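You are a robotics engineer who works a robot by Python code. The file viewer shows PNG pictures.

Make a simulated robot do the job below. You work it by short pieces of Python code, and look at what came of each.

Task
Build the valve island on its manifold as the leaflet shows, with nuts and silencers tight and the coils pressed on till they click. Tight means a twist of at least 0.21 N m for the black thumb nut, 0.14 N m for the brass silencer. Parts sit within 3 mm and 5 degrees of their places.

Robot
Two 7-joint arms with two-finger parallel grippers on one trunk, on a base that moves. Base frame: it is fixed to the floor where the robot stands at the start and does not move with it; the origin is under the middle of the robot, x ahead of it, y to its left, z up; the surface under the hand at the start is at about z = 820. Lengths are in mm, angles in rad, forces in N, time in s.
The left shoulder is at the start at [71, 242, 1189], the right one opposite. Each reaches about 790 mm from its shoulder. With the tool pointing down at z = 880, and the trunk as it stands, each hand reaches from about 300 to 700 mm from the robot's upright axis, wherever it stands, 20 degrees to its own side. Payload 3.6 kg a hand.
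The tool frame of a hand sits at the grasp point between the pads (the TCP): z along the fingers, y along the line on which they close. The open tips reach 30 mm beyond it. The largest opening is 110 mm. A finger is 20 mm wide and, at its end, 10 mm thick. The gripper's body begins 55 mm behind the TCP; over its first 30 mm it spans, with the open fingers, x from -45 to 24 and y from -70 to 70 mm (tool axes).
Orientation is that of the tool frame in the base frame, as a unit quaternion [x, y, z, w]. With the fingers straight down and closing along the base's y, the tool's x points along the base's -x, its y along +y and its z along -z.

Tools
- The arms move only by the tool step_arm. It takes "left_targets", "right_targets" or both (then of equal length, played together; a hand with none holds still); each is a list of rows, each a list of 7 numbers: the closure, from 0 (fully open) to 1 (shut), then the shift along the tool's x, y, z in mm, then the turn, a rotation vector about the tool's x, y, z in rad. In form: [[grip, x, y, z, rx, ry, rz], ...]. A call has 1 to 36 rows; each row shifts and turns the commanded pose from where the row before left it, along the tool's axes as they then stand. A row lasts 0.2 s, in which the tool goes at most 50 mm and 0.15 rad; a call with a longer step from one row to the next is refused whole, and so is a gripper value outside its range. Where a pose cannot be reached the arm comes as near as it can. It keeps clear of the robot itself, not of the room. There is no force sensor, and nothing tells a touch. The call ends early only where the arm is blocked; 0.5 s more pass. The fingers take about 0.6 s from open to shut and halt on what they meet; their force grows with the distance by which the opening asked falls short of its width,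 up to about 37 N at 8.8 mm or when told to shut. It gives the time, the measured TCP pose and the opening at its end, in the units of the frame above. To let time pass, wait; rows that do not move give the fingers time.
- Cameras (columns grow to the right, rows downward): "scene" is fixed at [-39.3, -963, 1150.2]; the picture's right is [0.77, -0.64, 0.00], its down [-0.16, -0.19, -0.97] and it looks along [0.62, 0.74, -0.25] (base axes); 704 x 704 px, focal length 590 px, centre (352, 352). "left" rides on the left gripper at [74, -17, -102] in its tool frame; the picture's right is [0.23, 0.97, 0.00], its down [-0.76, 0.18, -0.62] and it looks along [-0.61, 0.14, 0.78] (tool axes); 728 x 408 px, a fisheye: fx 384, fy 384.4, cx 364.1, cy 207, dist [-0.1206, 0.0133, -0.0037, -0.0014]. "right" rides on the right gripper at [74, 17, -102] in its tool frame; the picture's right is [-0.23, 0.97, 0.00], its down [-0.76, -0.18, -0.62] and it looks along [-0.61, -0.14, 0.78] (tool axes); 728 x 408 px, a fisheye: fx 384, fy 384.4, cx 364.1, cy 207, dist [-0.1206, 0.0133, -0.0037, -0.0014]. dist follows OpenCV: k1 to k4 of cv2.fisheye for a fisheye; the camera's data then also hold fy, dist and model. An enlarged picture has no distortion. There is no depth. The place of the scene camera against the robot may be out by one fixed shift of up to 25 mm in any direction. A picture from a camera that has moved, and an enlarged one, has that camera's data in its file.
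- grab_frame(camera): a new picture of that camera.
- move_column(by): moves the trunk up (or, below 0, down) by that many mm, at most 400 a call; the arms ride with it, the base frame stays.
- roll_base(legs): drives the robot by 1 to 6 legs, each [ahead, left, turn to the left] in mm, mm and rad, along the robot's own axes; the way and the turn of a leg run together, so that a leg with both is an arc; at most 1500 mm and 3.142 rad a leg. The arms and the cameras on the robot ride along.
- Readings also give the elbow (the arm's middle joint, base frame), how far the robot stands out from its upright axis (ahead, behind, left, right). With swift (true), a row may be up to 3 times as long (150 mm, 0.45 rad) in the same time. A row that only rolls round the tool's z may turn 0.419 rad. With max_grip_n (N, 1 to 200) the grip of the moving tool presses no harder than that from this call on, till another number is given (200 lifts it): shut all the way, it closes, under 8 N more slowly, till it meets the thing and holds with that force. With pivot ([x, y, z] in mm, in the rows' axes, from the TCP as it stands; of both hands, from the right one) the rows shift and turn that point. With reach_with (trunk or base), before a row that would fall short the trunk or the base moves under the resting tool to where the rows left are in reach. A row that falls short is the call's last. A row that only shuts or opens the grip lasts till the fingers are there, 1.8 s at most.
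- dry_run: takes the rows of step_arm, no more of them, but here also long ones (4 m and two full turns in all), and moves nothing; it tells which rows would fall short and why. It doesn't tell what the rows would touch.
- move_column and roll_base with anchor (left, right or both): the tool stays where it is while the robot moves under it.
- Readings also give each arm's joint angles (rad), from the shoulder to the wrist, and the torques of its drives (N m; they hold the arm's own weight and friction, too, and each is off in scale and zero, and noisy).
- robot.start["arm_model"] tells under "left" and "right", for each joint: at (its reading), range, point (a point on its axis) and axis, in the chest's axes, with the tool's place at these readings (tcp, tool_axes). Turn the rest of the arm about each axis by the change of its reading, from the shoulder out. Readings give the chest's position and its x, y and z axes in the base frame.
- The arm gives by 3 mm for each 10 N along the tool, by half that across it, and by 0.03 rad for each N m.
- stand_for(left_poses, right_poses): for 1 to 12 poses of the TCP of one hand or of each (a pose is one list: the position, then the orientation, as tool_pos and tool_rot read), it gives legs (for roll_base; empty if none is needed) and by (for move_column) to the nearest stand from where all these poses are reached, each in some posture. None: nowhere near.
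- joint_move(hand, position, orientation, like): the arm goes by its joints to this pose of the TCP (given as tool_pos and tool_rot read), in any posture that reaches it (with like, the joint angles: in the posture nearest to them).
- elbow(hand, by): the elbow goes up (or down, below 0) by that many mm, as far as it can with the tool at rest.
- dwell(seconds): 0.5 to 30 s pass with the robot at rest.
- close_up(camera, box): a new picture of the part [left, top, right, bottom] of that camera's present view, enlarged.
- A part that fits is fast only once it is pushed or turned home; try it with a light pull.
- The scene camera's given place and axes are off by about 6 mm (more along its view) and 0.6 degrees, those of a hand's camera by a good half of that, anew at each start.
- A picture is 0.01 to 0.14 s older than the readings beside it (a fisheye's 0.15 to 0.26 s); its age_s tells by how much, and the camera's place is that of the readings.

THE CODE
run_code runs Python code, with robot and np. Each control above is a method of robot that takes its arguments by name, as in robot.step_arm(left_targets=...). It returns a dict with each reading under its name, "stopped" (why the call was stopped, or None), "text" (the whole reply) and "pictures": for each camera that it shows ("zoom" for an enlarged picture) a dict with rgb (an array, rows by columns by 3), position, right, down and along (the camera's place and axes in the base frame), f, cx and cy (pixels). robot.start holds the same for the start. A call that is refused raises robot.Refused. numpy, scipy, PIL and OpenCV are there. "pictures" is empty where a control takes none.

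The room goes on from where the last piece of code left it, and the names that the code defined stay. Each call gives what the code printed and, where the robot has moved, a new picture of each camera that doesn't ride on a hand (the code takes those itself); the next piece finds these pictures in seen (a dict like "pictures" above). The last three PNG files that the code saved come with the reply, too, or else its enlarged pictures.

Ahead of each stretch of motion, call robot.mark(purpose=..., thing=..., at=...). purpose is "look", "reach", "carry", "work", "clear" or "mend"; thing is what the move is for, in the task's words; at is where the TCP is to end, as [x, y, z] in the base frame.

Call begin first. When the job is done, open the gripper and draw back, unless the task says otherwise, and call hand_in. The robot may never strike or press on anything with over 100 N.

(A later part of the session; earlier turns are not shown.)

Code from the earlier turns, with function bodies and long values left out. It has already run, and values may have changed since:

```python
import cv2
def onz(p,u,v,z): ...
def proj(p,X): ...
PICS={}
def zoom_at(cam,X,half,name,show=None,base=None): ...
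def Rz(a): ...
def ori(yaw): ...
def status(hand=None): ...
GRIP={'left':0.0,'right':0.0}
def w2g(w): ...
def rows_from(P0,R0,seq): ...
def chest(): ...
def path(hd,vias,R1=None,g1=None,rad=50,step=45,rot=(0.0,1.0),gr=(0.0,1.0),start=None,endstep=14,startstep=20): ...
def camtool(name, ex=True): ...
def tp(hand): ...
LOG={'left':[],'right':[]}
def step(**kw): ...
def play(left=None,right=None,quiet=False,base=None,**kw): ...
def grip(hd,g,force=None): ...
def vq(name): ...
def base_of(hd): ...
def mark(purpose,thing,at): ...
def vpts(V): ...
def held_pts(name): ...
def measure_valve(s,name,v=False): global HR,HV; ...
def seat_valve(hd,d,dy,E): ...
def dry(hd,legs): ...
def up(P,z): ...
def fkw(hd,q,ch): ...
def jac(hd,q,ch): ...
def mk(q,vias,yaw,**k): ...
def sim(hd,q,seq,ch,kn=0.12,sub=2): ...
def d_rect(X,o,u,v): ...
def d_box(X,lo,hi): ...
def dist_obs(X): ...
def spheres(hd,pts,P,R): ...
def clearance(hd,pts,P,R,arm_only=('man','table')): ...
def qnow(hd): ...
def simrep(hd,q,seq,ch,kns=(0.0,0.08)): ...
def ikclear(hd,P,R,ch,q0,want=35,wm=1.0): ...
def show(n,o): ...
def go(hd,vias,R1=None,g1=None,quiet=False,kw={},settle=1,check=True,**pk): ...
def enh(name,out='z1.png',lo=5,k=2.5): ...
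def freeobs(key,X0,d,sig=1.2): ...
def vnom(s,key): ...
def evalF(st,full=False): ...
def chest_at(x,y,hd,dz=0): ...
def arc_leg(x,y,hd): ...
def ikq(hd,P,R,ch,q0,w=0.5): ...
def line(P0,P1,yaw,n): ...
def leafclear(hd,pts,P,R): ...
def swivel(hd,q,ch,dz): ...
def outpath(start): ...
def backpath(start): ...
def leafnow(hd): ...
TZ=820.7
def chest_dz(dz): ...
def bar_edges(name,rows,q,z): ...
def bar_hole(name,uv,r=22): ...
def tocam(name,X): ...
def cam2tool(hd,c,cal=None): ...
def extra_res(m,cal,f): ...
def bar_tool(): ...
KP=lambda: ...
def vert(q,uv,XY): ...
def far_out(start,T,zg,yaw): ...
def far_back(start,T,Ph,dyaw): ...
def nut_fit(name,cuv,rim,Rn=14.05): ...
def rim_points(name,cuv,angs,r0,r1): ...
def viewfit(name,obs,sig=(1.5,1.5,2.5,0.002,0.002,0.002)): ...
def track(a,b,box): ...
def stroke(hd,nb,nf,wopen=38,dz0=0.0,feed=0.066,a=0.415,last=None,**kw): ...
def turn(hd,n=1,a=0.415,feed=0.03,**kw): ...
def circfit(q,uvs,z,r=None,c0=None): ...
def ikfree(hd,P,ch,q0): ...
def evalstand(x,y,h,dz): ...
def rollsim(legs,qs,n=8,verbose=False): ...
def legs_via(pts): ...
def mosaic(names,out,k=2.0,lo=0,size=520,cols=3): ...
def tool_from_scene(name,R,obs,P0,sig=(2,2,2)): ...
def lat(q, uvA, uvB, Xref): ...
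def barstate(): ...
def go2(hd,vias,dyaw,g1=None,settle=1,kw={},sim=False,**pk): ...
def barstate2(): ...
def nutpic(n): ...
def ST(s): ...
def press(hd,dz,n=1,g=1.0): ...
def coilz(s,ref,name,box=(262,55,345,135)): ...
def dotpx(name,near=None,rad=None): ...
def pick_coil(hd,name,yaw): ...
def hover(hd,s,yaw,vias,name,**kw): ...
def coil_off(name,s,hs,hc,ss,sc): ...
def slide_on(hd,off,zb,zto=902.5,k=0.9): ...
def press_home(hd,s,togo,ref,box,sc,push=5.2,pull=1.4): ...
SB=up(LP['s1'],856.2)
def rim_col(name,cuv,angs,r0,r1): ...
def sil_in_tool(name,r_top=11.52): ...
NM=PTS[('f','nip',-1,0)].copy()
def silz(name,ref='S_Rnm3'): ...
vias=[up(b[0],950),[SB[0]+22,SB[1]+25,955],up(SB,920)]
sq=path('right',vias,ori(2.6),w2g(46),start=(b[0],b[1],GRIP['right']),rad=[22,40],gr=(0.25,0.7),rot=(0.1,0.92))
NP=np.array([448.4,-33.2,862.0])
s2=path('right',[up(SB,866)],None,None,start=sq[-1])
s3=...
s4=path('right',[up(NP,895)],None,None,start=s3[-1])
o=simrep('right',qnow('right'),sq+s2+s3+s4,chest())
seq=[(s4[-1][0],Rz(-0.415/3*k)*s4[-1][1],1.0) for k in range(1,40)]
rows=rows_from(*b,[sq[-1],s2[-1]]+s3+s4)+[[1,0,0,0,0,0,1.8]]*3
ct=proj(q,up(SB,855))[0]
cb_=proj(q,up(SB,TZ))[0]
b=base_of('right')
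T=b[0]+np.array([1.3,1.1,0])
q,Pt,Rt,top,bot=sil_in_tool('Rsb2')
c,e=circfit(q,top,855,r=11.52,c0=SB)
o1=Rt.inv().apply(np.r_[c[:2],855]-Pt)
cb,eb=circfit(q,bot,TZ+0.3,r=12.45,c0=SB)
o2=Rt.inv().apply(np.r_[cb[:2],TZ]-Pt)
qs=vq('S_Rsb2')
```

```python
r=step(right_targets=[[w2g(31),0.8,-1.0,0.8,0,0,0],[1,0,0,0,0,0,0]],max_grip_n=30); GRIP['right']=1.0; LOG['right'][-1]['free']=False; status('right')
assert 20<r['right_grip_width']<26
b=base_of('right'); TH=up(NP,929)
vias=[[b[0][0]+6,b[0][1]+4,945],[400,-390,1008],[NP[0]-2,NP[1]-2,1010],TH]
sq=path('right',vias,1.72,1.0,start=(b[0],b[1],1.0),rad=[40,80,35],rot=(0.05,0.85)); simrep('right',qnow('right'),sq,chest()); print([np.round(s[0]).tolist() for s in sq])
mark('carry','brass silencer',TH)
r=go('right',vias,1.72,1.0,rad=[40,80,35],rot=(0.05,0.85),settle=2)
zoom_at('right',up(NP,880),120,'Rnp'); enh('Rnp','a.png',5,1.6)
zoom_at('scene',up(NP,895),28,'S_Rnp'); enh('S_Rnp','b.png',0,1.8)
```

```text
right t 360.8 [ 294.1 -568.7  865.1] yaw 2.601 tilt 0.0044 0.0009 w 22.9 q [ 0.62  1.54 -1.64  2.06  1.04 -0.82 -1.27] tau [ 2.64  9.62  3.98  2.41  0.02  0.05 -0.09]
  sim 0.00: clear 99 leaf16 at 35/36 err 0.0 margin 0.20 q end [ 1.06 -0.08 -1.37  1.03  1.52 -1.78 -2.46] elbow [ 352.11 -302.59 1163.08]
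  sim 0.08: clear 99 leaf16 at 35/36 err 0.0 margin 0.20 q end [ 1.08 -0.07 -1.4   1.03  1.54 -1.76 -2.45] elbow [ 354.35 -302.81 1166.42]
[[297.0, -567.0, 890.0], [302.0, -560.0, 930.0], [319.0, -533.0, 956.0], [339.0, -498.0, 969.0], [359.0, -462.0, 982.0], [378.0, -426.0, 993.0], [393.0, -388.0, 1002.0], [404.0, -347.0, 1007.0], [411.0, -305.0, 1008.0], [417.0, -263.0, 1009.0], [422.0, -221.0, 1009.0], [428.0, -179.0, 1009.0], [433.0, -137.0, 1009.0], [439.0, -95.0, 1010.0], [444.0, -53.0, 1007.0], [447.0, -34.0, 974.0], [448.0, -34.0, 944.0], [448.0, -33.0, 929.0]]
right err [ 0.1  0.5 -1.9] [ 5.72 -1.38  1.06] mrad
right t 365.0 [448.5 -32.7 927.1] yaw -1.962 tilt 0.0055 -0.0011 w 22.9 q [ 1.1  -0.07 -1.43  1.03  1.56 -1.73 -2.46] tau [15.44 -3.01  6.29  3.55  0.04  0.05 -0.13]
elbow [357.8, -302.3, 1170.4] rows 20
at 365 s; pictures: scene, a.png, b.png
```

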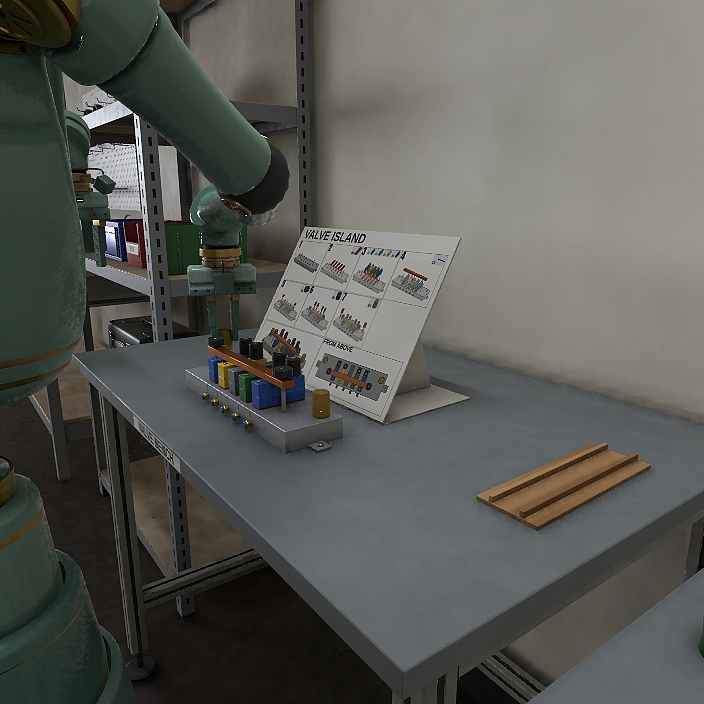

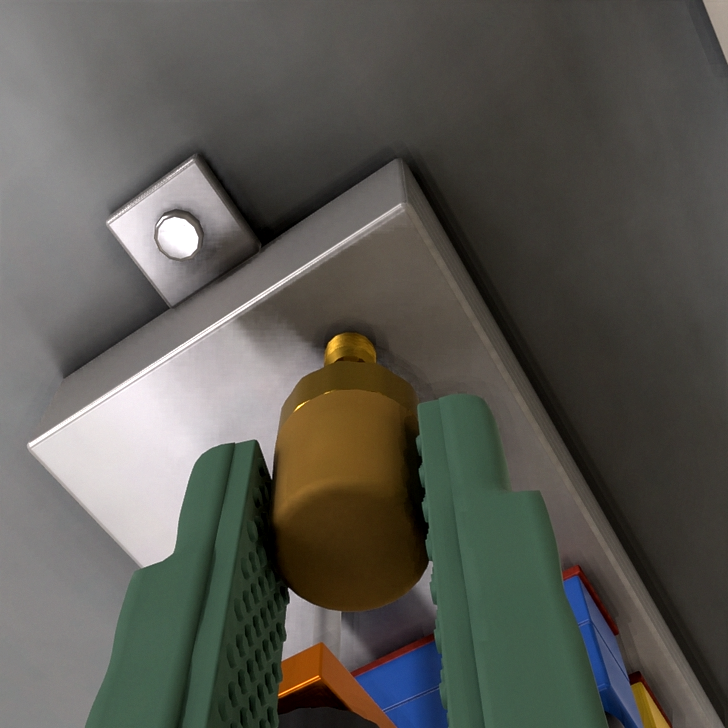

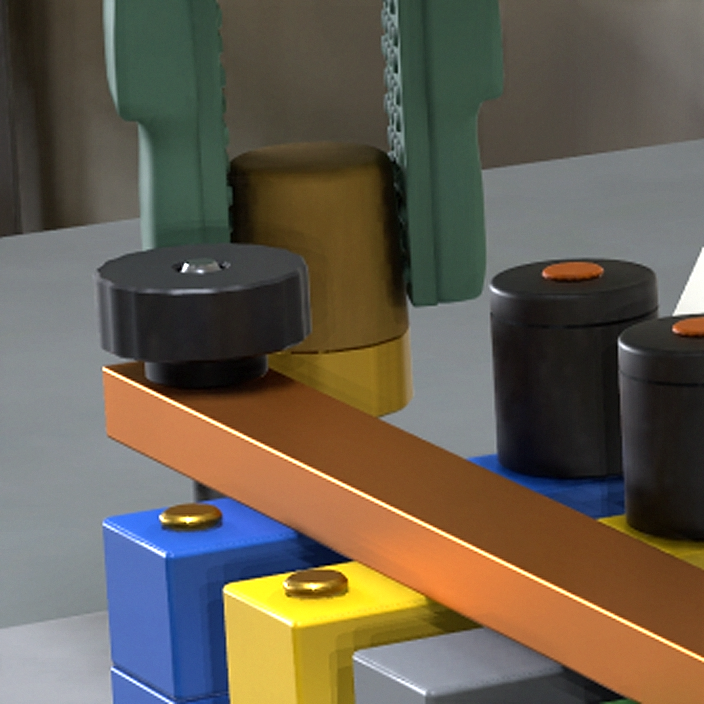

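```python
zoom_at('right',up(NP,868),48,'Rnpz'); enh('Rnpz','a.png',5,1.8)
qs=vq('S_Rnp'); 
print('bottom z',vert(qs,(412,398),NP+np.array([11,-5.8,0])),'top',vert(qs,(311,163),NP),'line',vert(qs,(408,330),NP+np.array([11,-5.8,0])))
print(vert(vq('S_Rnm'),(406,202),NM+np.array([8,-6,0])),vert(vq('S_Rnm'),(408,288),NM+np.array([8,-6,0])))
```

```text
bottom z [459.59 -39.1  883.36] top [448.85 -33.43 917.92] line [459.53 -39.07 893.26]
[ 436.07 -348.76  893.02] [ 436.16 -348.84  883.23]
at 365 s; pictures: a.png
```

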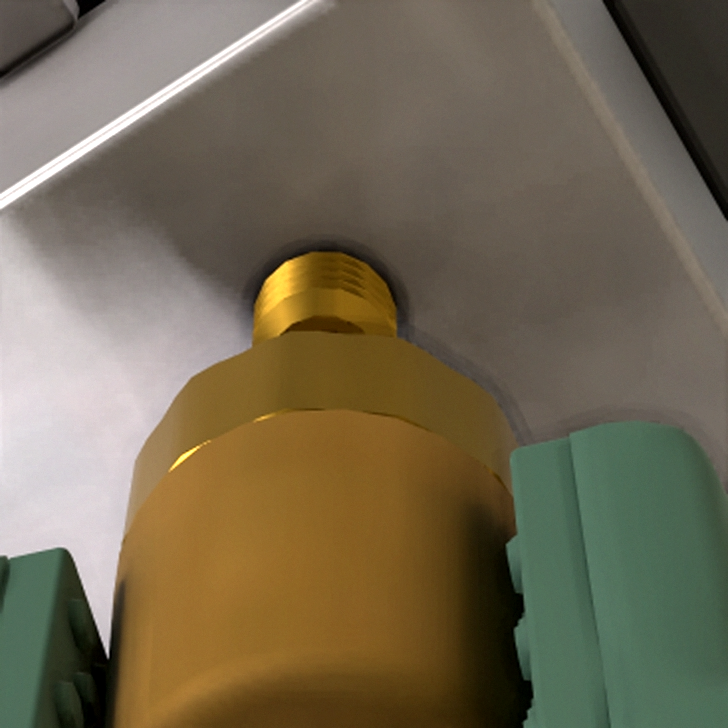

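```python
q=vq('Rnpz'); Pt,Rt=camtool('Rnpz'); zb=882.75
bot=[(135,461),(191,378),(260,343),(283,334),(322,331.5),(396,337),(430,355),(470,377),(496,400)]
for zt in (44.3,45.3):
    cb,eb=circfit(q,bot,Pt[2]-zt,r=12.45,c0=NP); nip=onz(q,326,314.3,Pt[2]-zt-(zb-852.8)); off=cb[:2]-nip[:2]
    print(zt,cb[:2],eb,Rt.inv().apply(np.r_[cb[:2],Pt[2]-zt]-Pt),nip,'off',off)
qw=vq('Rnp'); zt_=Pt[2]-44.5-(zb-852.8)
CP1=onz(qw,403,205,zt_); CP2=onz(qw,29,446,zt_); nipw=onz(q,326,314.3,zt_); print(CP1,CP2,CP1-nipw,np.linalg.norm(CP1-CP2))
print(proj(qs,up(nipw,917.9)),Pt)
```

```text
44.3 [449.13 -31.82] 0.158040195782835 [ 0.21 -0.4  44.3 ] [448.62 -31.34 853.23] off [ 0.5  -0.48]
45.3 [448.85 -32.16] 0.15640024650486062 [-0.21 -0.53 45.3 ] [448.35 -31.7  852.23] off [ 0.5  -0.46]
[472.48 -14.5  853.03] [383.48  -8.67 853.03] [23.91 16.92  0.  ] 89.18672656562006
[[302.31 161.  ]] [449.42 -32.33 927.48]
at 365 s; pictures: none, as the robot has not moved
```

```python
b=base_of('right'); d=np.array([-0.45,0.45,0]); D=24.2
sq=[(b[0]+d+[0,0,-z],b[1],1.0) for z in (11,18,21.5,D,D)]
mark('carry','brass silencer',sq[-1][0])
r=play(right=sq,base={'right':b}); LOG['right'][-1]['free']=False
zoom_at('scene',up(NP,895),28,'S_Rnp2'); enh('S_Rnp2','b.png',0,1.8)
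sc=abs(proj(qs,up(NP,915))[0][1]-proj(qs,up(NP,895))[0][1])/20
d_,c=track('S_Rnp','S_Rnp2',(375,40,485,200)); print(sc,d_,c,d_/sc)
zoom_at('right',up(NP,866),120,'Rnp2'); enh('Rnp2','a.png',5,1.6)
q2=vq('Rnp2'); print(proj(q2,[CP1,CP2]))
```

```text
right err [-1.04  0.    0.5 ] [ 4.73  0.28 -1.78] mrad
right t 366.2 [446.9 -32.7 905.1] yaw -1.965 tilt 0.0039 -0.0022 w 22.9 q [ 1.06 -0.09 -1.44  0.96  1.51 -1.67 -2.52] tau [14.29 -2.89  5.14  3.09 -0.06 -0.06 -0.11]
6.940771490390603 [  2.94 155.92] 0.72242445 [ 0.42 22.46]
[[402.63 217.67]
 [-15.87 478.39]]
at 366 s; pictures: scene, b.png, a.png
```

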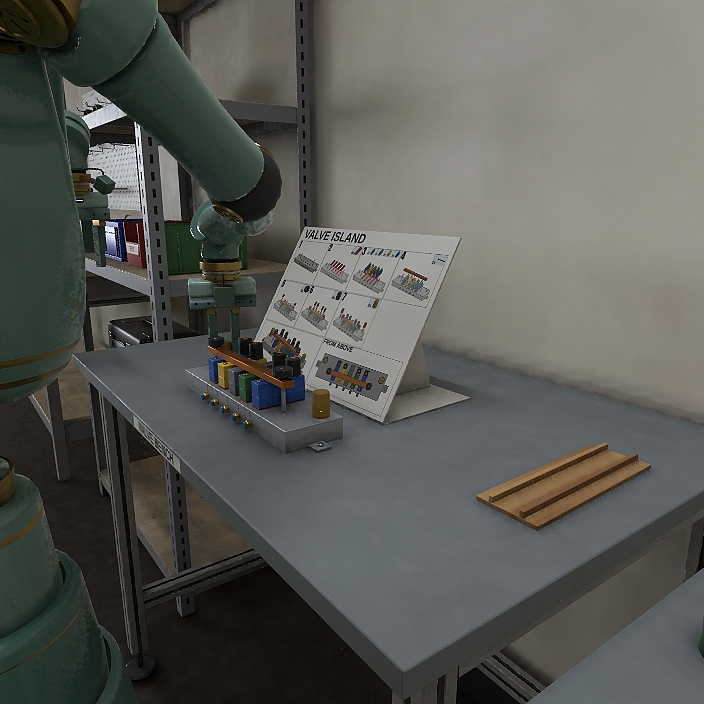

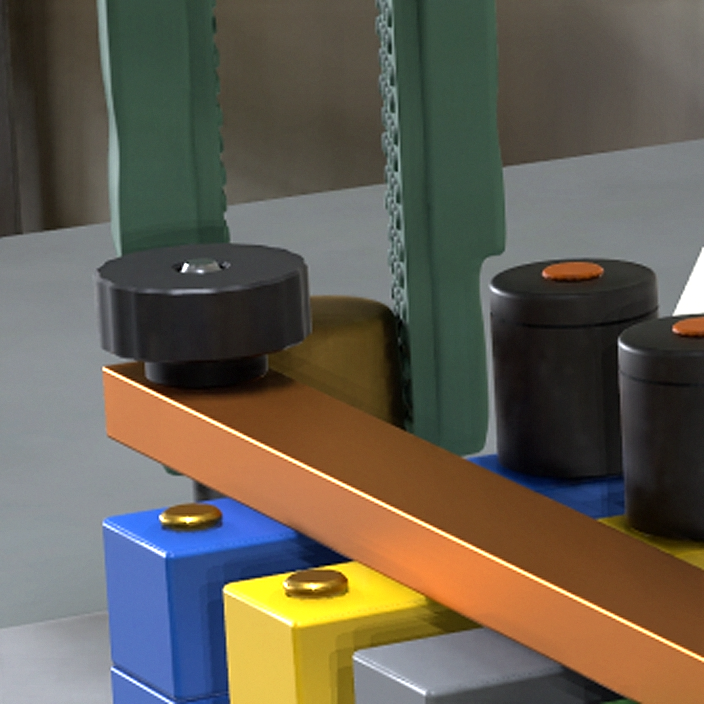

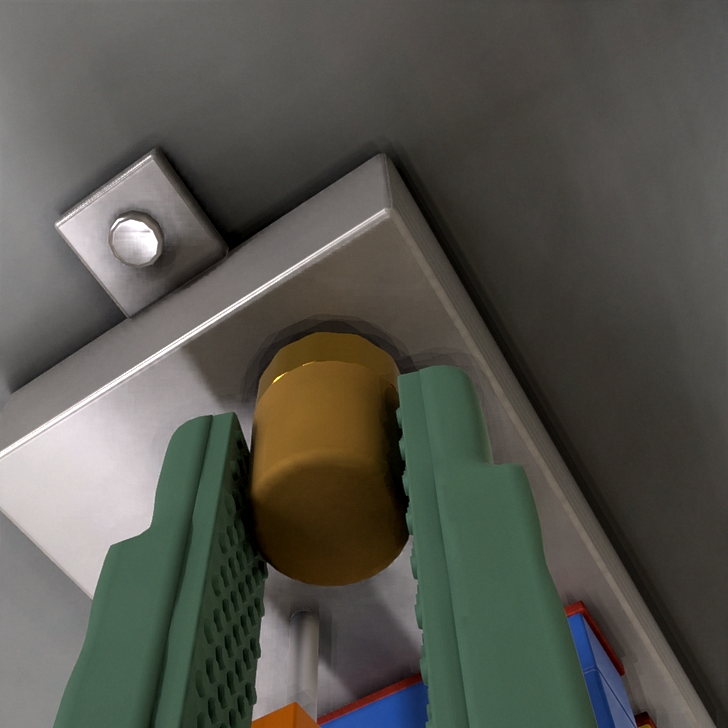

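```python
def off_via_corner(name,uv,zb_now,bolt=None):
    q2=vq(name); Pt2,Rt2=camtool(name); z=Pt2[2]-44.5-(zb_now-852.8)
    c=onz(q2,*uv,z); nip=c-(CP1-nipw); sil=Pt2+Rt2.apply([0.13,-0.43,44.5]); print('off',(sil-nip)[:2])
    if bolt is not None:
        B1=onz(qw,179.5,236.5,zt_-25); B2=onz(q2,*bolt,z-25); print('via bolt',(sil-(B2-(B1-nipw)))[:2])
    return (sil-nip)[:2]
o=off_via_corner('Rnp2',(388.5,210),zb-22.3,(136,241))
print('scene lateral move',lat(vq('S_Rnp'),(430,100),(430+2.94,100+155.9),NP))
```

```text
off [-0.14 -1.27]
via bolt [ 0.24 -1.31]
scene lateral move (array([ 0.88, -0.47]), -0.697195178487892)
at 366 s; pictures: none, as the robot has not moved
```

```python
b=base_of('right'); T=b[0]+np.array([0.0,1.1,-0.6]); T2=T+[0,0,-1.2]; mark('carry','brass silencer',T2)
r=play(right=[(T,b[1],1.0),(T2,b[1],1.0),(T2,b[1],1.0)],base={'right':b}); LOG['right'][-1]['free']=False
def siltop(name):
    zoom_at('scene',up(NP,895),28,name); enh(name,'b.png',0,1.8)
    im=np.asarray(PICS[name]['rgb']).astype(np.float32); m=cv2.GaussianBlur((im[...,0]-im[...,2])/(im.sum(2)+20),(0,0),1.0)
    pr=m[270:375,322:345].mean(1); g=np.gradient(pr); j=np.argmax(g); return 270+j+0.5+0.5*(g[j-1]-g[j+1])/(g[j-1]-2*g[j]+g[j+1])
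y3=siltop('S_Rnp3'); print(y3,(y3-296.5)/sc,track('S_Rnp2','S_Rnp3',(375,190,485,330)))
zoom_at('right',up(NP,866),120,'Rnp3'); enh('Rnp3','a.png',5,1.6)
```

```text
right err [ 0.36 -0.3  -0.6 ] [ 5.29 -4.16 -1.78] mrad
right t 366.9 [448.3 -31.9 902.2] yaw -1.965 tilt 0.0061 0.0017 w 22.9 q [ 1.06 -0.1  -1.44  0.95  1.5  -1.66 -2.52] tau [14.61 -3.87  5.1   4.05  0.31 -0.06 -0.09]
315.8494710922241 2.7877983188199154 (array([-3.82, 18.39]), np.float32(0.97006744))
at 367 s; pictures: scene, b.png, a.png
```

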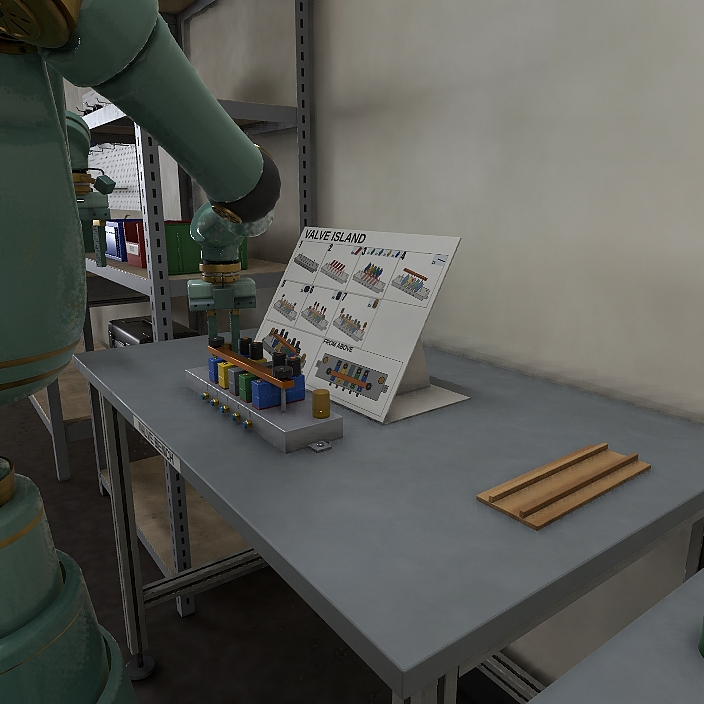

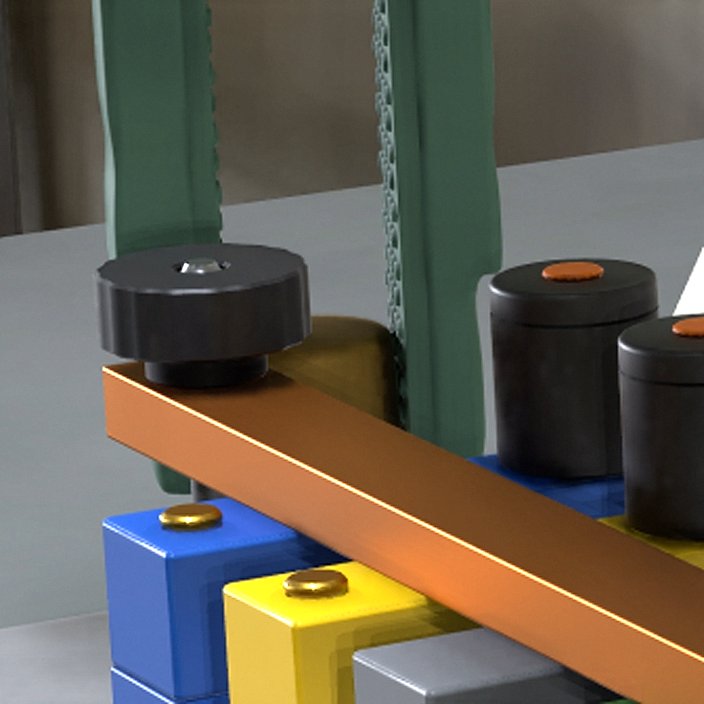

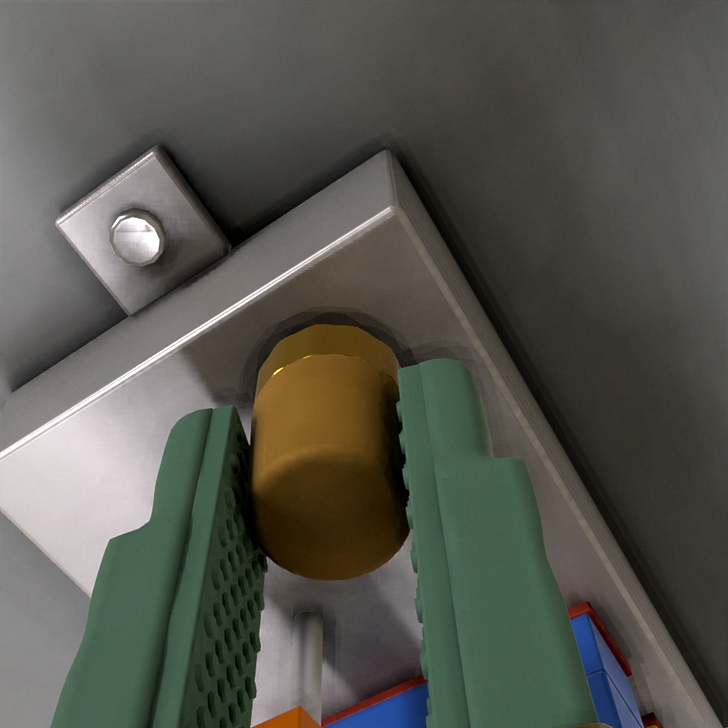

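```python
mark('work','brass silencer',up(NP,900.5))
rows=[[1,0,0,0.9,0,0,0]]+[[1,0,0,0.08,0,0,0.415]]*12
t=robot.dry_run(right_targets=rows)['text']; print(t); assert 'every row' in t
r=step(right_targets=rows); LOG['right'][-1]['free']=False; status('right'); print(r['right_elbow'],r['stopped'])
y4=siltop('S_Rnp4'); print(y4,(y4-y3)/sc)
P,R=tp('right'); zoom_at('right',up(NP,866),120,'Rnp4'); enh('Rnp4','a.png',5,1.6)
```

```text
every row is in reach
right t 369.9 [448.7 -31.2 901.4] yaw -0.664 tilt 0.0038 -0.0013 w 22.9 q [ 0.97 -0.13 -1.26  0.93  1.37 -1.76  2.43] tau [13.79 -4.52  4.63  3.59 -0.01  0.16 -0.08]
[335.0, -292.1, 1141.8] None
339.24163752794266 3.370254512499749
at 370 s; pictures: scene, b.png, a.png
```

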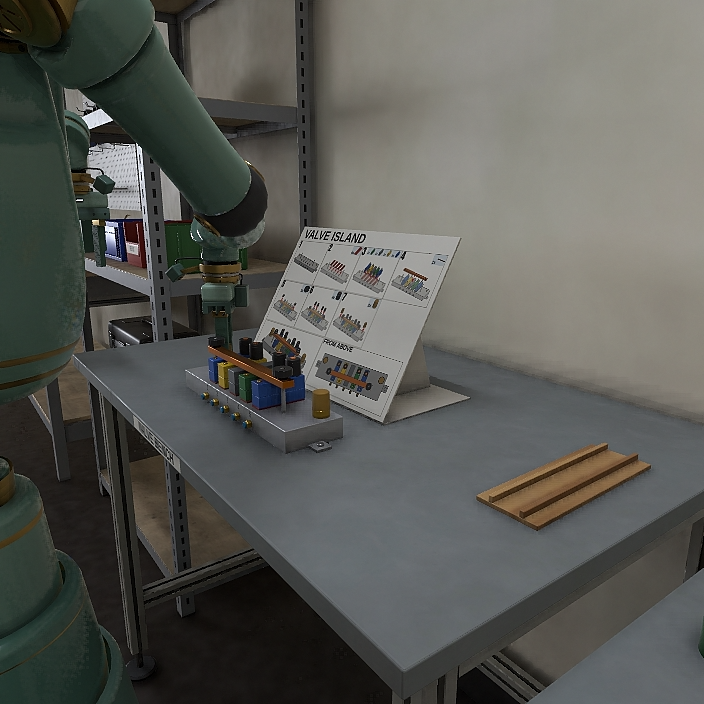

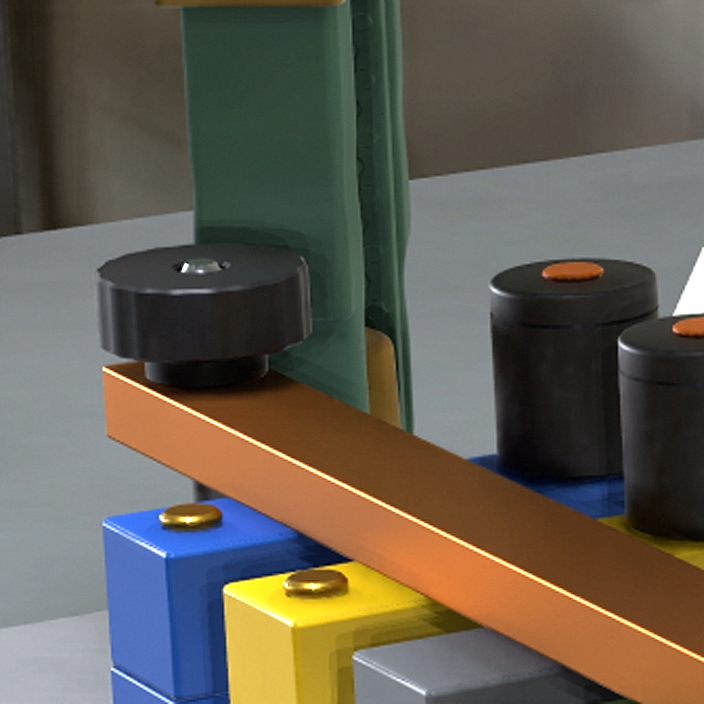

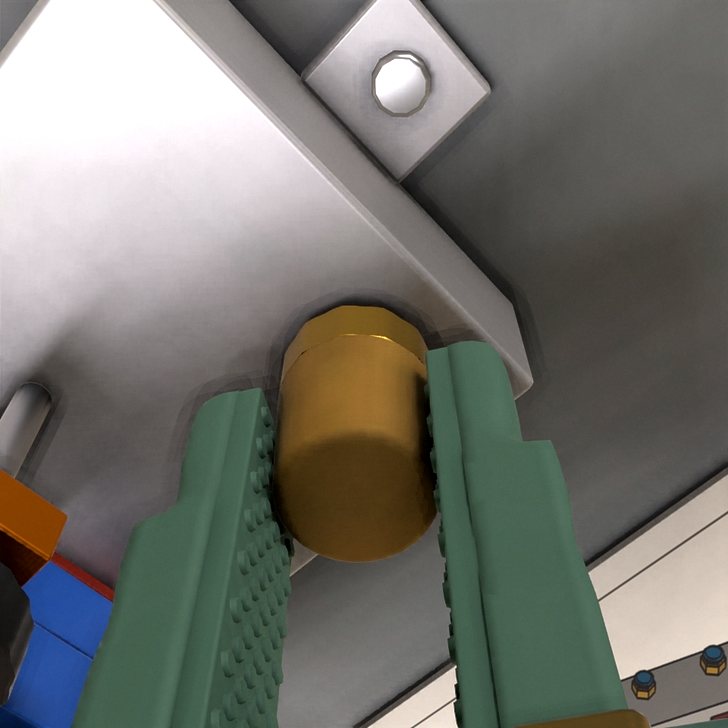

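```python
def siltop(name,take=True):
    if take: zoom_at('scene',up(NP,895),28,name); enh(name,'b.png',0,1.8)
    im=np.asarray(PICS[name]['rgb']).astype(np.float32); m=cv2.GaussianBlur((im[...,0]-im[...,2])/(im.sum(2)+20),(0,0),1.0)
    pr=m[300:385,372:378].mean(1); g=np.gradient(pr); j=np.argmax(g); return 300+j+0.5+0.5*(g[j-1]-g[j+1])/(g[j-1]-2*g[j]+g[j+1])
ys=[siltop('S_Rnp3',False),siltop('S_Rnp4',False)]; print(ys)
mark('work','brass silencer',up(NP,898))
r=stroke('right',12,12,wopen=32,dz0=-1.2,feed=0.09); ys.append(siltop('S_Rnp5')); print(np.diff(ys)/sc)
if abs(r['right_joint torques'][6]+0.12)<0.12 and (ys[-1]-ys[-2])/sc>0.7:
    r=stroke('right',12,12,wopen=32,feed=0.09); ys.append(siltop('S_Rnp6')); print(np.diff(ys)/sc)
zoom_at('right',up(NP,866),120,'Rnp6'); enh('Rnp6','a.png',5,1.6)
```

```text
[np.float64(322.3743453770876), np.float64(328.84626308083534)]
None
right t 376.6 [447.9 -31.9 899.9] yaw -0.660 tilt 0.0019 -0.0006 w 22.6 q [ 0.96 -0.14 -1.24  0.92  1.36 -1.77  2.42] tau [13.88 -4.36  4.77  3.64 -0.19  0.27 -0.08]
[0.93 1.12]
None
right t 383.0 [448.5 -32.2 898.5] yaw -0.666 tilt 0.0012 -0.0025 w 23.0 q [ 0.96 -0.13 -1.26  0.92  1.36 -1.75  2.43] tau [16.25 -4.52  5.45  5.29 -0.08  0.17 -0.13]
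[0.93 1.12 1.18]
at 383 s; pictures: scene, b.png, a.png
```

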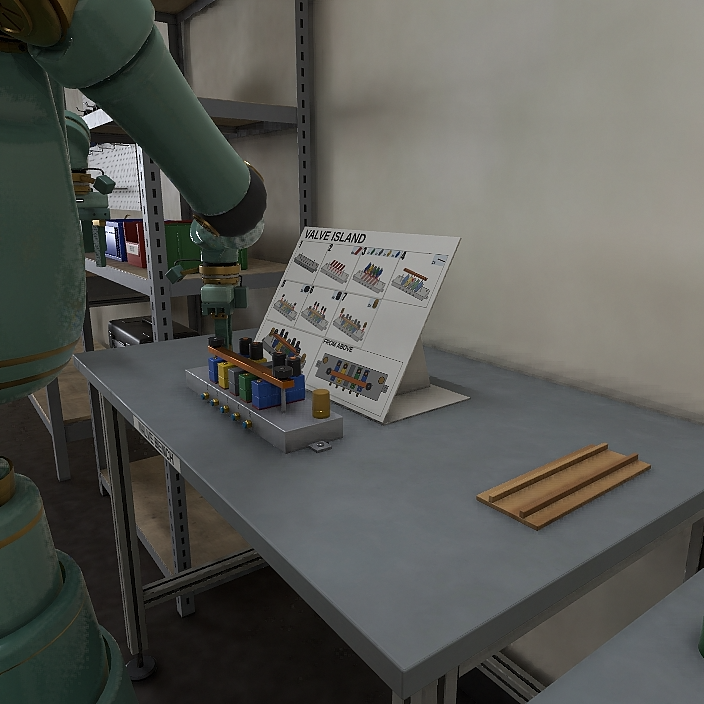

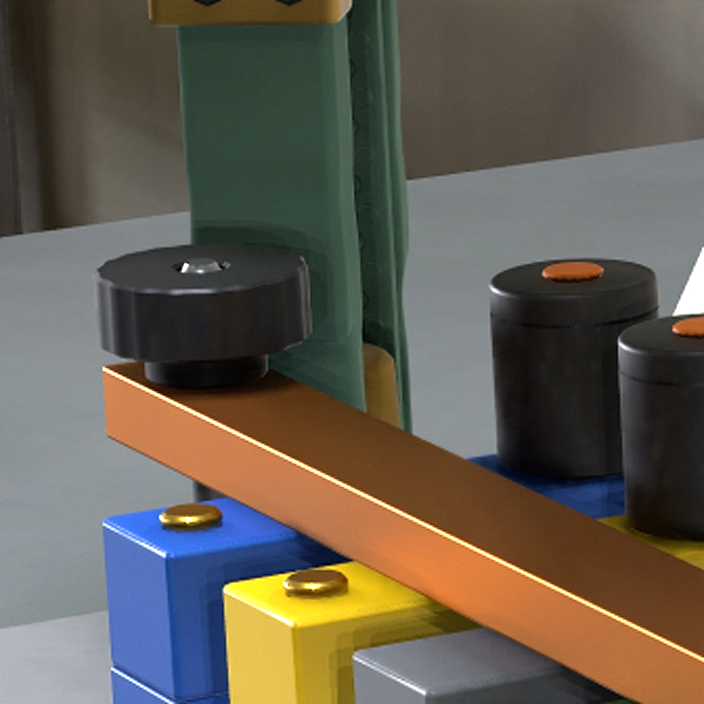

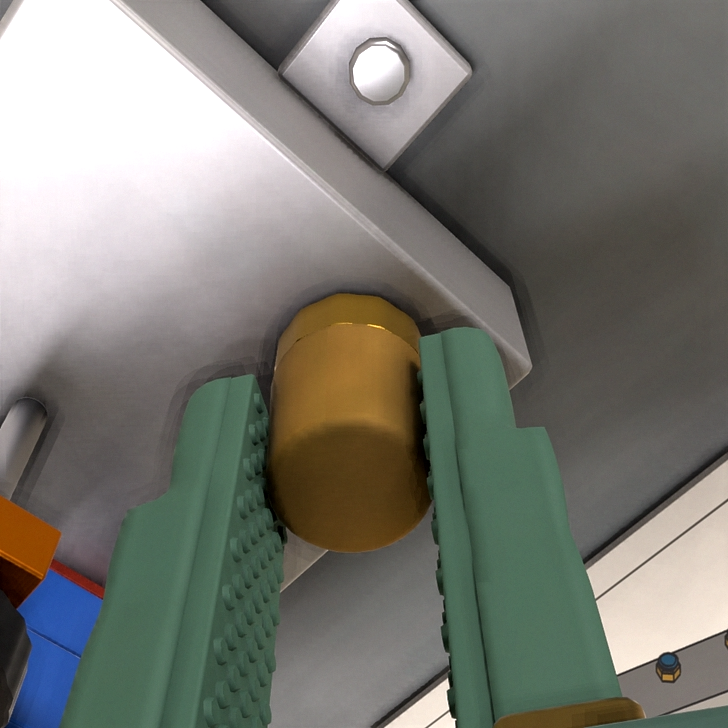

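```python
mark('work','brass silencer',up(NP,897))
r=stroke('right',12,9,wopen=32,feed=0.09)
t7=r['right_joint torques'][6]
for i in range(3):
    if t7+0.11>0.26: break
    t7=turn('right',1,feed=0.03)
ys.append(siltop('S_Rnp7')); print(np.diff(ys)/sc); status('right')
zoom_at('right',up(NP,866),120,'Rnp7'); enh('Rnp7','a.png',5,1.6)
```

```text
None
right t 389.1 [448.5 -31.7 897.9] yaw 0.588 tilt 0.0025 -0.0013 w 23.0 q [ 0.99 -0.12 -1.32  0.92  1.41 -1.72  1.18] tau [14.3  -2.93  5.23  3.9   0.1  -0.38  0.09]
t 389.8 yaw 0.176 q7 1.593 tau7 0.04 w 23.0 None
t 390.4 yaw -0.239 q7 2.009 tau7 0.08 w 22.9 None
t 391.1 yaw -0.656 q7 2.421 tau7 0.21 w 23.0 None
[0.93 1.12 1.18 0.93]
right t 391.1 [446.7 -30.3 898.9] yaw -0.656 tilt 0.0057 -0.0019 w 23.0 q [ 0.96 -0.13 -1.25  0.93  1.36 -1.76  2.42] tau [13.37 -2.57  4.72  2.8   0.01 -0.4   0.21]
at 391 s; pictures: scene, b.png, a.png
```

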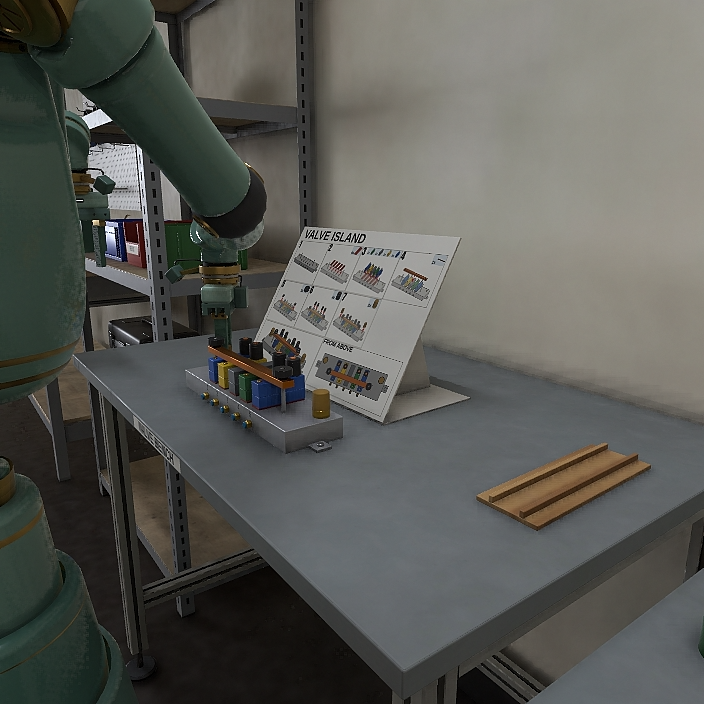

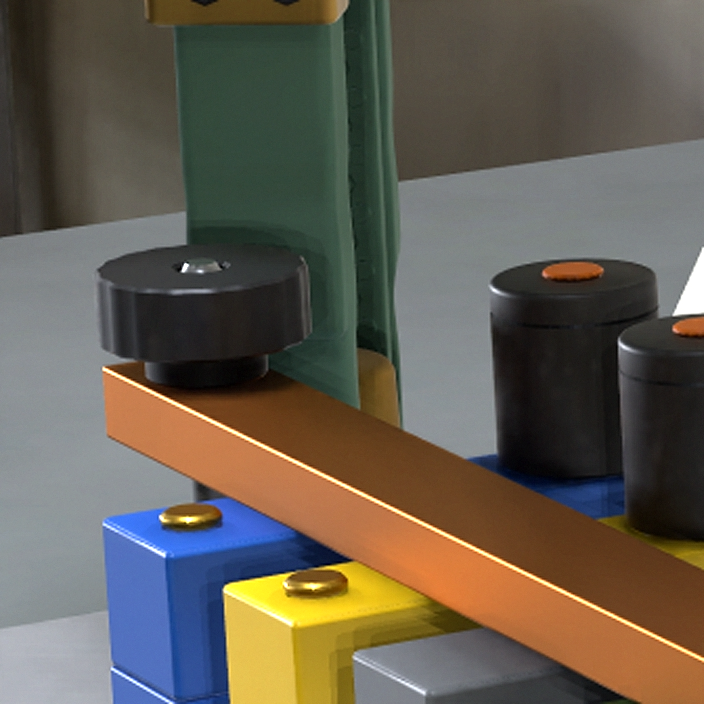

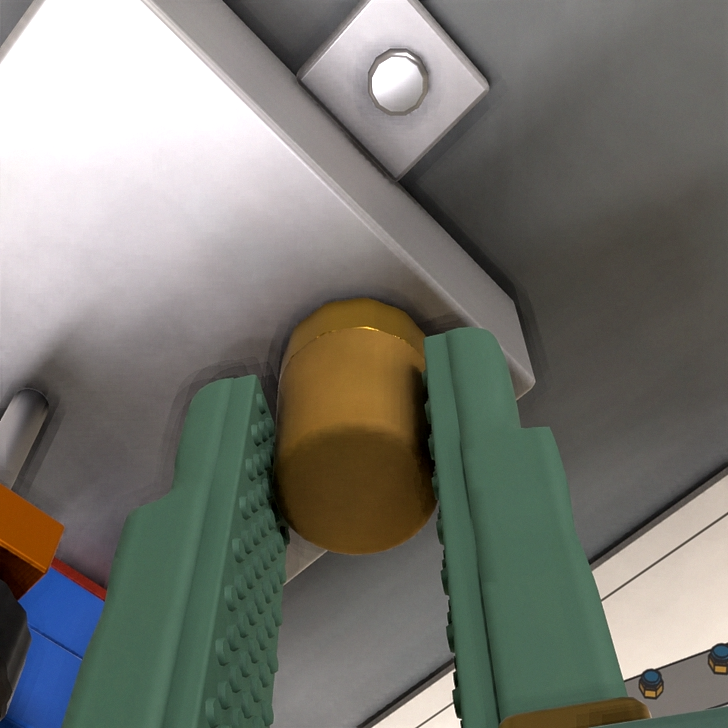

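```python
PR=np.array([335,-400,1075.])
mark('clear','brass silencer',PR)
grip('right',w2g(32)); LOG['right'][-1]['free']=True
b=base_of('right'); print(b[0])
vias=[up(b[0],1020),PR]
sq=path('right',vias,ori(0.9),w2g(70),start=(b[0],b[1],GRIP['right']),rad=45,gr=(0.25,0.7),rot=(0.15,1.0)); simrep('right',qnow('right'),sq,chest())
r=go('right',vias,ori(0.9),w2g(70),rad=45,gr=(0.25,0.7),rot=(0.15,1.0),settle=2)
zoom_at('right',np.array([416,-186,880.]),170,'Rfin'); enh('Rfin','a.png',5,1.7)
zoom_at('scene',np.array([416,-205,880.]),88,'S_fin'); enh('S_fin','b.png',0,1.7)
zoom_at('scene',np.array([575,-170,930.]),110,'S_leaf'); enh('S_leaf','c.png',0,1.3)
```

```text
right t 391.7 [446.9 -31.4 899.2] yaw -0.662 tilt -0.0006 -0.0019 w 31.7 q [ 0.96 -0.13 -1.25  0.92  1.36 -1.76  2.43] tau [15.43 -4.95  5.05  4.37  0.08  0.   -0.1 ]
[447.64 -31.63 899.03]
  sim 0.00: clear 93 leaf16 at 0/30 err 6.7 margin 0.00 q end [ 0.52  1.19 -0.62  2.51  2.06 -2.22  1.26] elbow [ 250.75 -672.54 1215.19]
  sim 0.08: clear 93 leaf16 at 0/30 err 7.4 margin 0.00 q end [ 0.88  1.3  -1.03  2.51  1.96 -1.97  1.16] elbow [ 262.37 -680.3  1259.67]
Traceback (most recent call last):
  File "code229", line 8, in <module>
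    r=go('right',vias,ori(0.9),w2g(70),rad=45,gr=(0.25,0.7),rot=(0.15,1.0),settle=2)
  File "code71", line 7, in go
    if 'every row' not in t: raise RuntimeError(t)
                             ^^^^^^^^^^^^^^^^^^^^^
RuntimeError: right hand would fall short: row 15 (row 15: joint 4 at its end (1 is at the shoulder); short by 16.0 mm and 0.052 rad; the last pose is in reach with the trunk moved by 50.0 mm; with reach_with the robot looks for a place from which the rows are in reach)
at 392 s; pictures: scene
```

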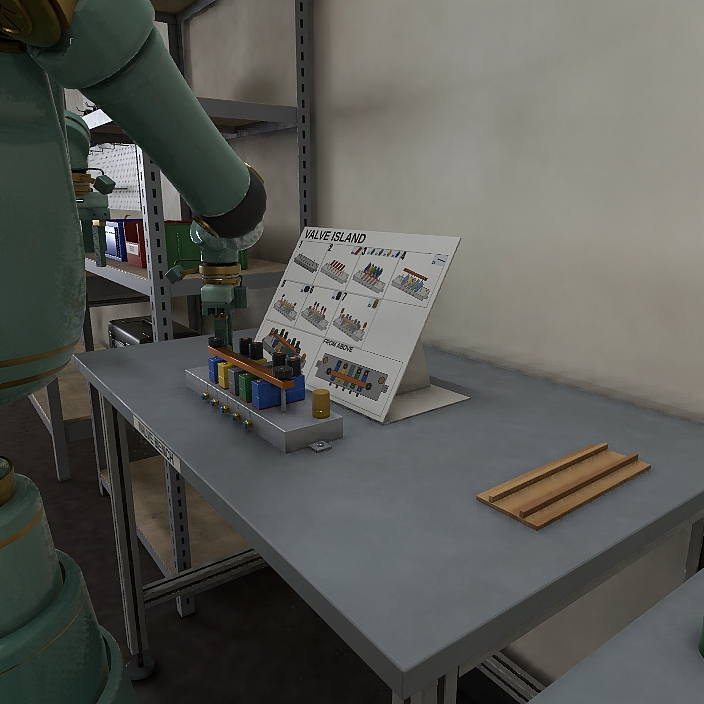

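```python
PR=np.array([405,-440,1065.])
mark('clear','brass silencer',PR)
vias=[up(b[0],1020),PR]
sq=path('right',vias,ori(1.2),w2g(70),start=(b[0],b[1],GRIP['right']),rad=45,gr=(0.25,0.7),rot=(0.13,1.0)); simrep('right',qnow('right'),sq,chest())
r=go('right',vias,ori(1.2),w2g(70),rad=45,gr=(0.25,0.7),rot=(0.13,1.0),settle=2)
zoom_at('right',np.array([416,-186,880.]),150,'Rfin'); enh('Rfin','a.png',5,1.7)
zoom_at('scene',np.array([416,-215,880.]),88,'S_fin'); enh('S_fin','b.png',0,1.7)
zoom_at('scene',np.array([560,-270,880.]),52,'S_leaf'); enh('S_leaf','c.png',0,1.3)
```

```text
sim 0.00: clear 93 leaf16 at 0/34 err 0.0 margin 0.24 q end [ 0.39  1.16 -0.41  2.27  2.04 -2.24  0.65] elbow [ 240.66 -672.58 1202.92]
  sim 0.08: clear 93 leaf16 at 0/34 err 0.0 margin 0.24 q end [ 0.77  1.32 -0.88  2.27  1.95 -1.92  0.53] elbow [ 252.39 -685.98 1260.15]
right err [ 0.9  0.5 -2.2] [-1.65 -1.13 -3.46] mrad
right t 395.9 [ 405.9 -439.5 1062.8] yaw 1.197 tilt 0.0011 -0.0017 w 70.0 q [ 0.45  1.2  -0.49  2.27  2.01 -2.16  0.62] tau [ 8.1   7.75  6.63  1.91  0.06 -0.08 -0.1 ]
elbow [241.5, -675.6, 1215.5] rows 19
at 396 s; pictures: scene, a.png, b.png, c.png
```

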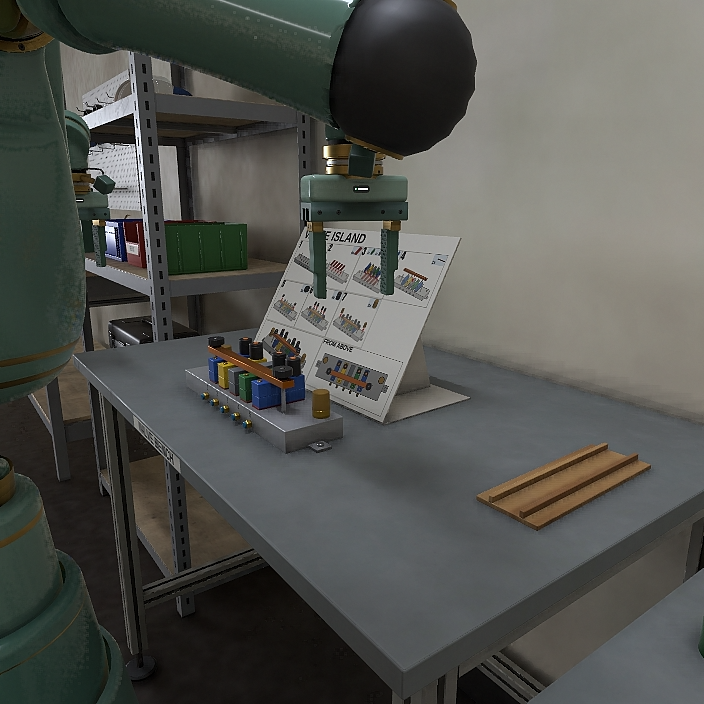

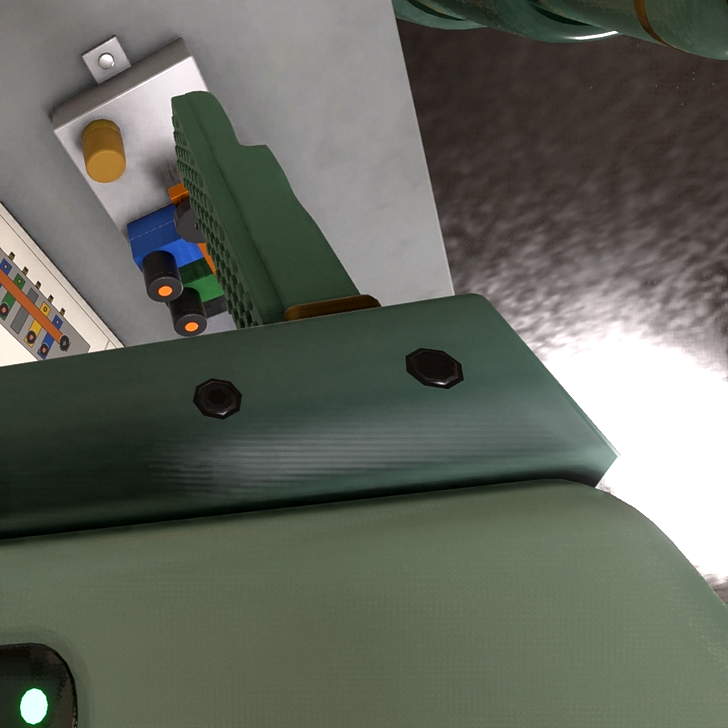

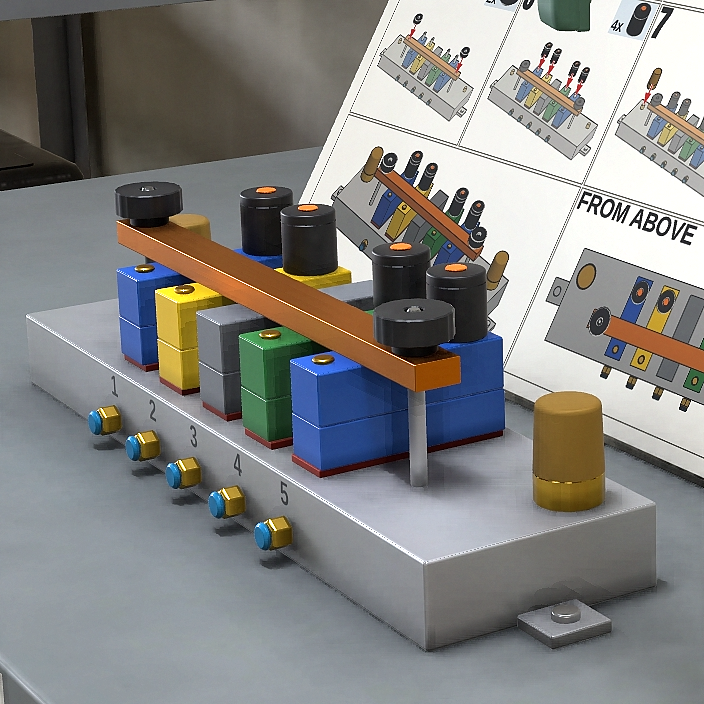

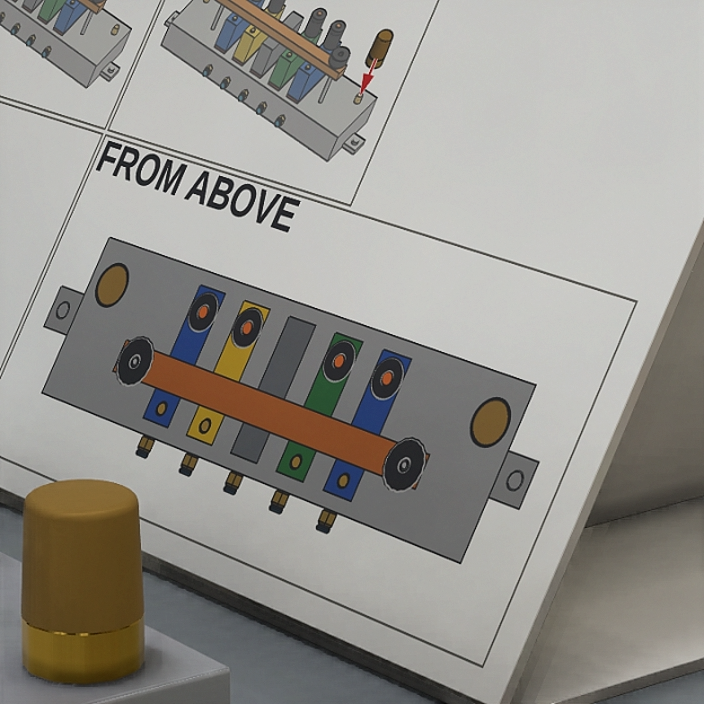

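```python
for s in (1,2,4,5):
    n='S_f%d'%s; zoom_at('scene',up(ST(s),918),26,n); uv=proj(vq(n),up(ST(s),917.3))[0]; d=dotpx(n,uv)[0]
    print('coil',s,vert(vq(n),d[:2],ST(s)))
zoom_at('scene',np.array([397.1,-296.8,906]),24,'S_fn2'); print('nut -1 / bar',track('S_n2d','S_fn2',(330,200,455,340)),track('S_n2d','S_fn2',(280,470,490,530)))
zoom_at('scene',up(NP,895),28,'S_fnp'); print('nut +1',track('S_Rnp','S_fnp',(95,255,230,440)),'silencer +1',siltop('S_fnp',False),siltop('S_Rnp7',False))
zoom_at('scene',up(NM,878),28,'S_fnm'); print('silencer -1',track('S_Rnm9','S_fnm',(225,480,415,600)))
def topz(n,X,cols,rows):
    im=np.asarray(PICS[n]['rgb']).astype(np.float32); m=cv2.GaussianBlur((im[...,0]-im[...,2])/(im.sum(2)+20),(0,0),1.0)
    pr=m[rows[0]:rows[1],cols[0]:cols[1]].mean(1); v=rows[0]+np.argmax(np.gradient(pr))+.5
    o=vq(n)['position']; dr=(X-o)[:2]/np.linalg.norm((X-o)[:2]); return vert(vq(n),(np.mean(cols),v),X[:2]+10*dr)[2]
print('silencer tops',topz('S_fnm',NM,(310,330),(180,260)),topz('S_fnp',np.array([448.4,-31.6,0]),(318,332),(320,375)))
mosaic(['S_fnp','S_fnm','S_fn2','S_f2'],'a.png',k=1.8,size=500,cols=2)
status()
```

```text
coil 1 [ 445.58 -111.85  917.24]
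coil 2 [ 443.02 -149.48  917.21]
coil 4 [ 437.86 -225.66  917.4 ]
coil 5 [ 436.83 -263.89  917.42]
nut -1 / bar (array([-109.36,  304.71]), np.float32(0.72863775)) (array([ 0.01, -0.06]), np.float32(0.968749))
nut +1 (array([ 0.  , -0.01]), np.float32(0.9960525)) silencer +1 351.91257098317146 351.29319271445274
silencer -1 (array([-1.51, -1.58]), np.float32(0.74888253))
silencer tops 888.79316249553 888.8205963289658
left t 395.9 [ 275.   170.7 1049.7] yaw 1.753 tilt -0.0015 0.0013 w 69.7 q [ 1.64  1.18 -1.9   2.24 -2.23  1.58 -1.  ] tau [10.13  0.39  6.43  2.37  0.02  0.   -0.12]
right t 395.9 [ 405.9 -439.5 1062.8] yaw 1.197 tilt 0.0011 -0.0017 w 70.0 q [ 0.45  1.2  -0.49  2.27  2.01 -2.16  0.62] tau [ 8.1   7.75  6.63  1.91  0.06 -0.08 -0.1 ]
at 396 s; pictures: a.png
```

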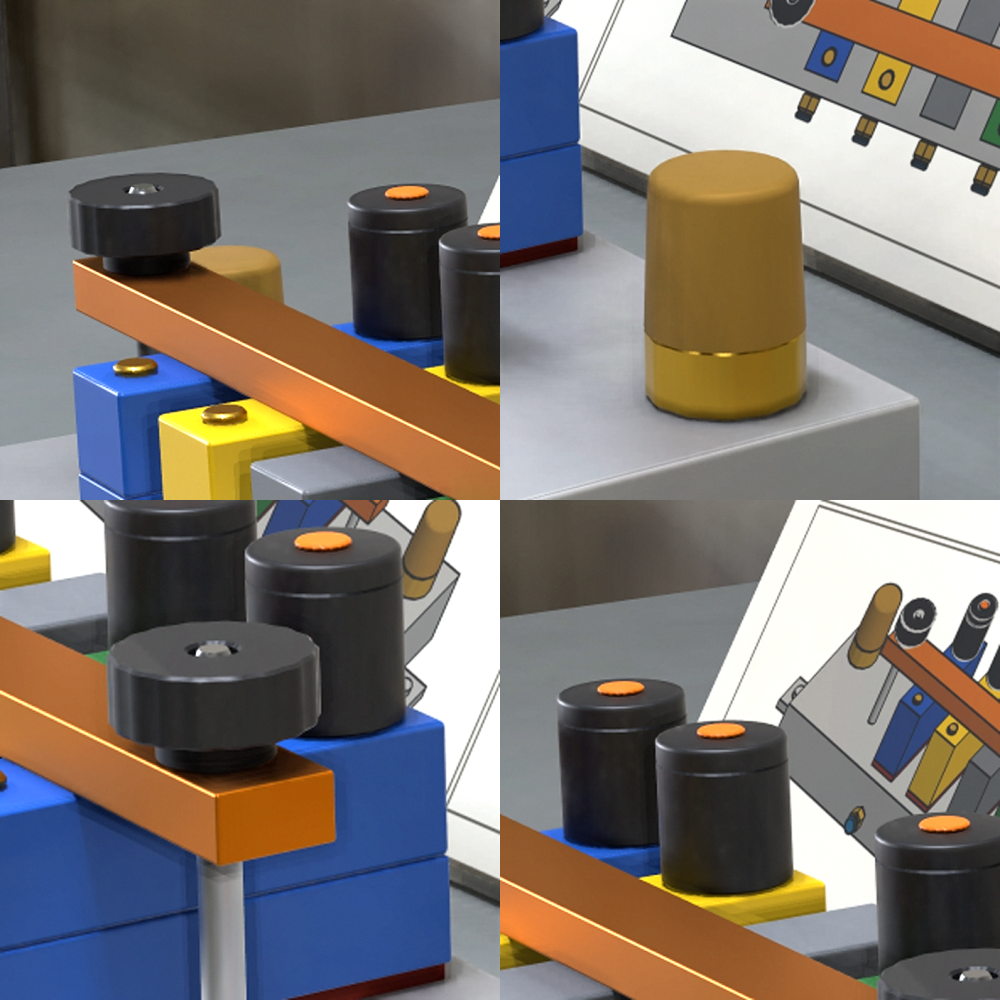

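Request:
hand_in()

```text
Handed in.
```

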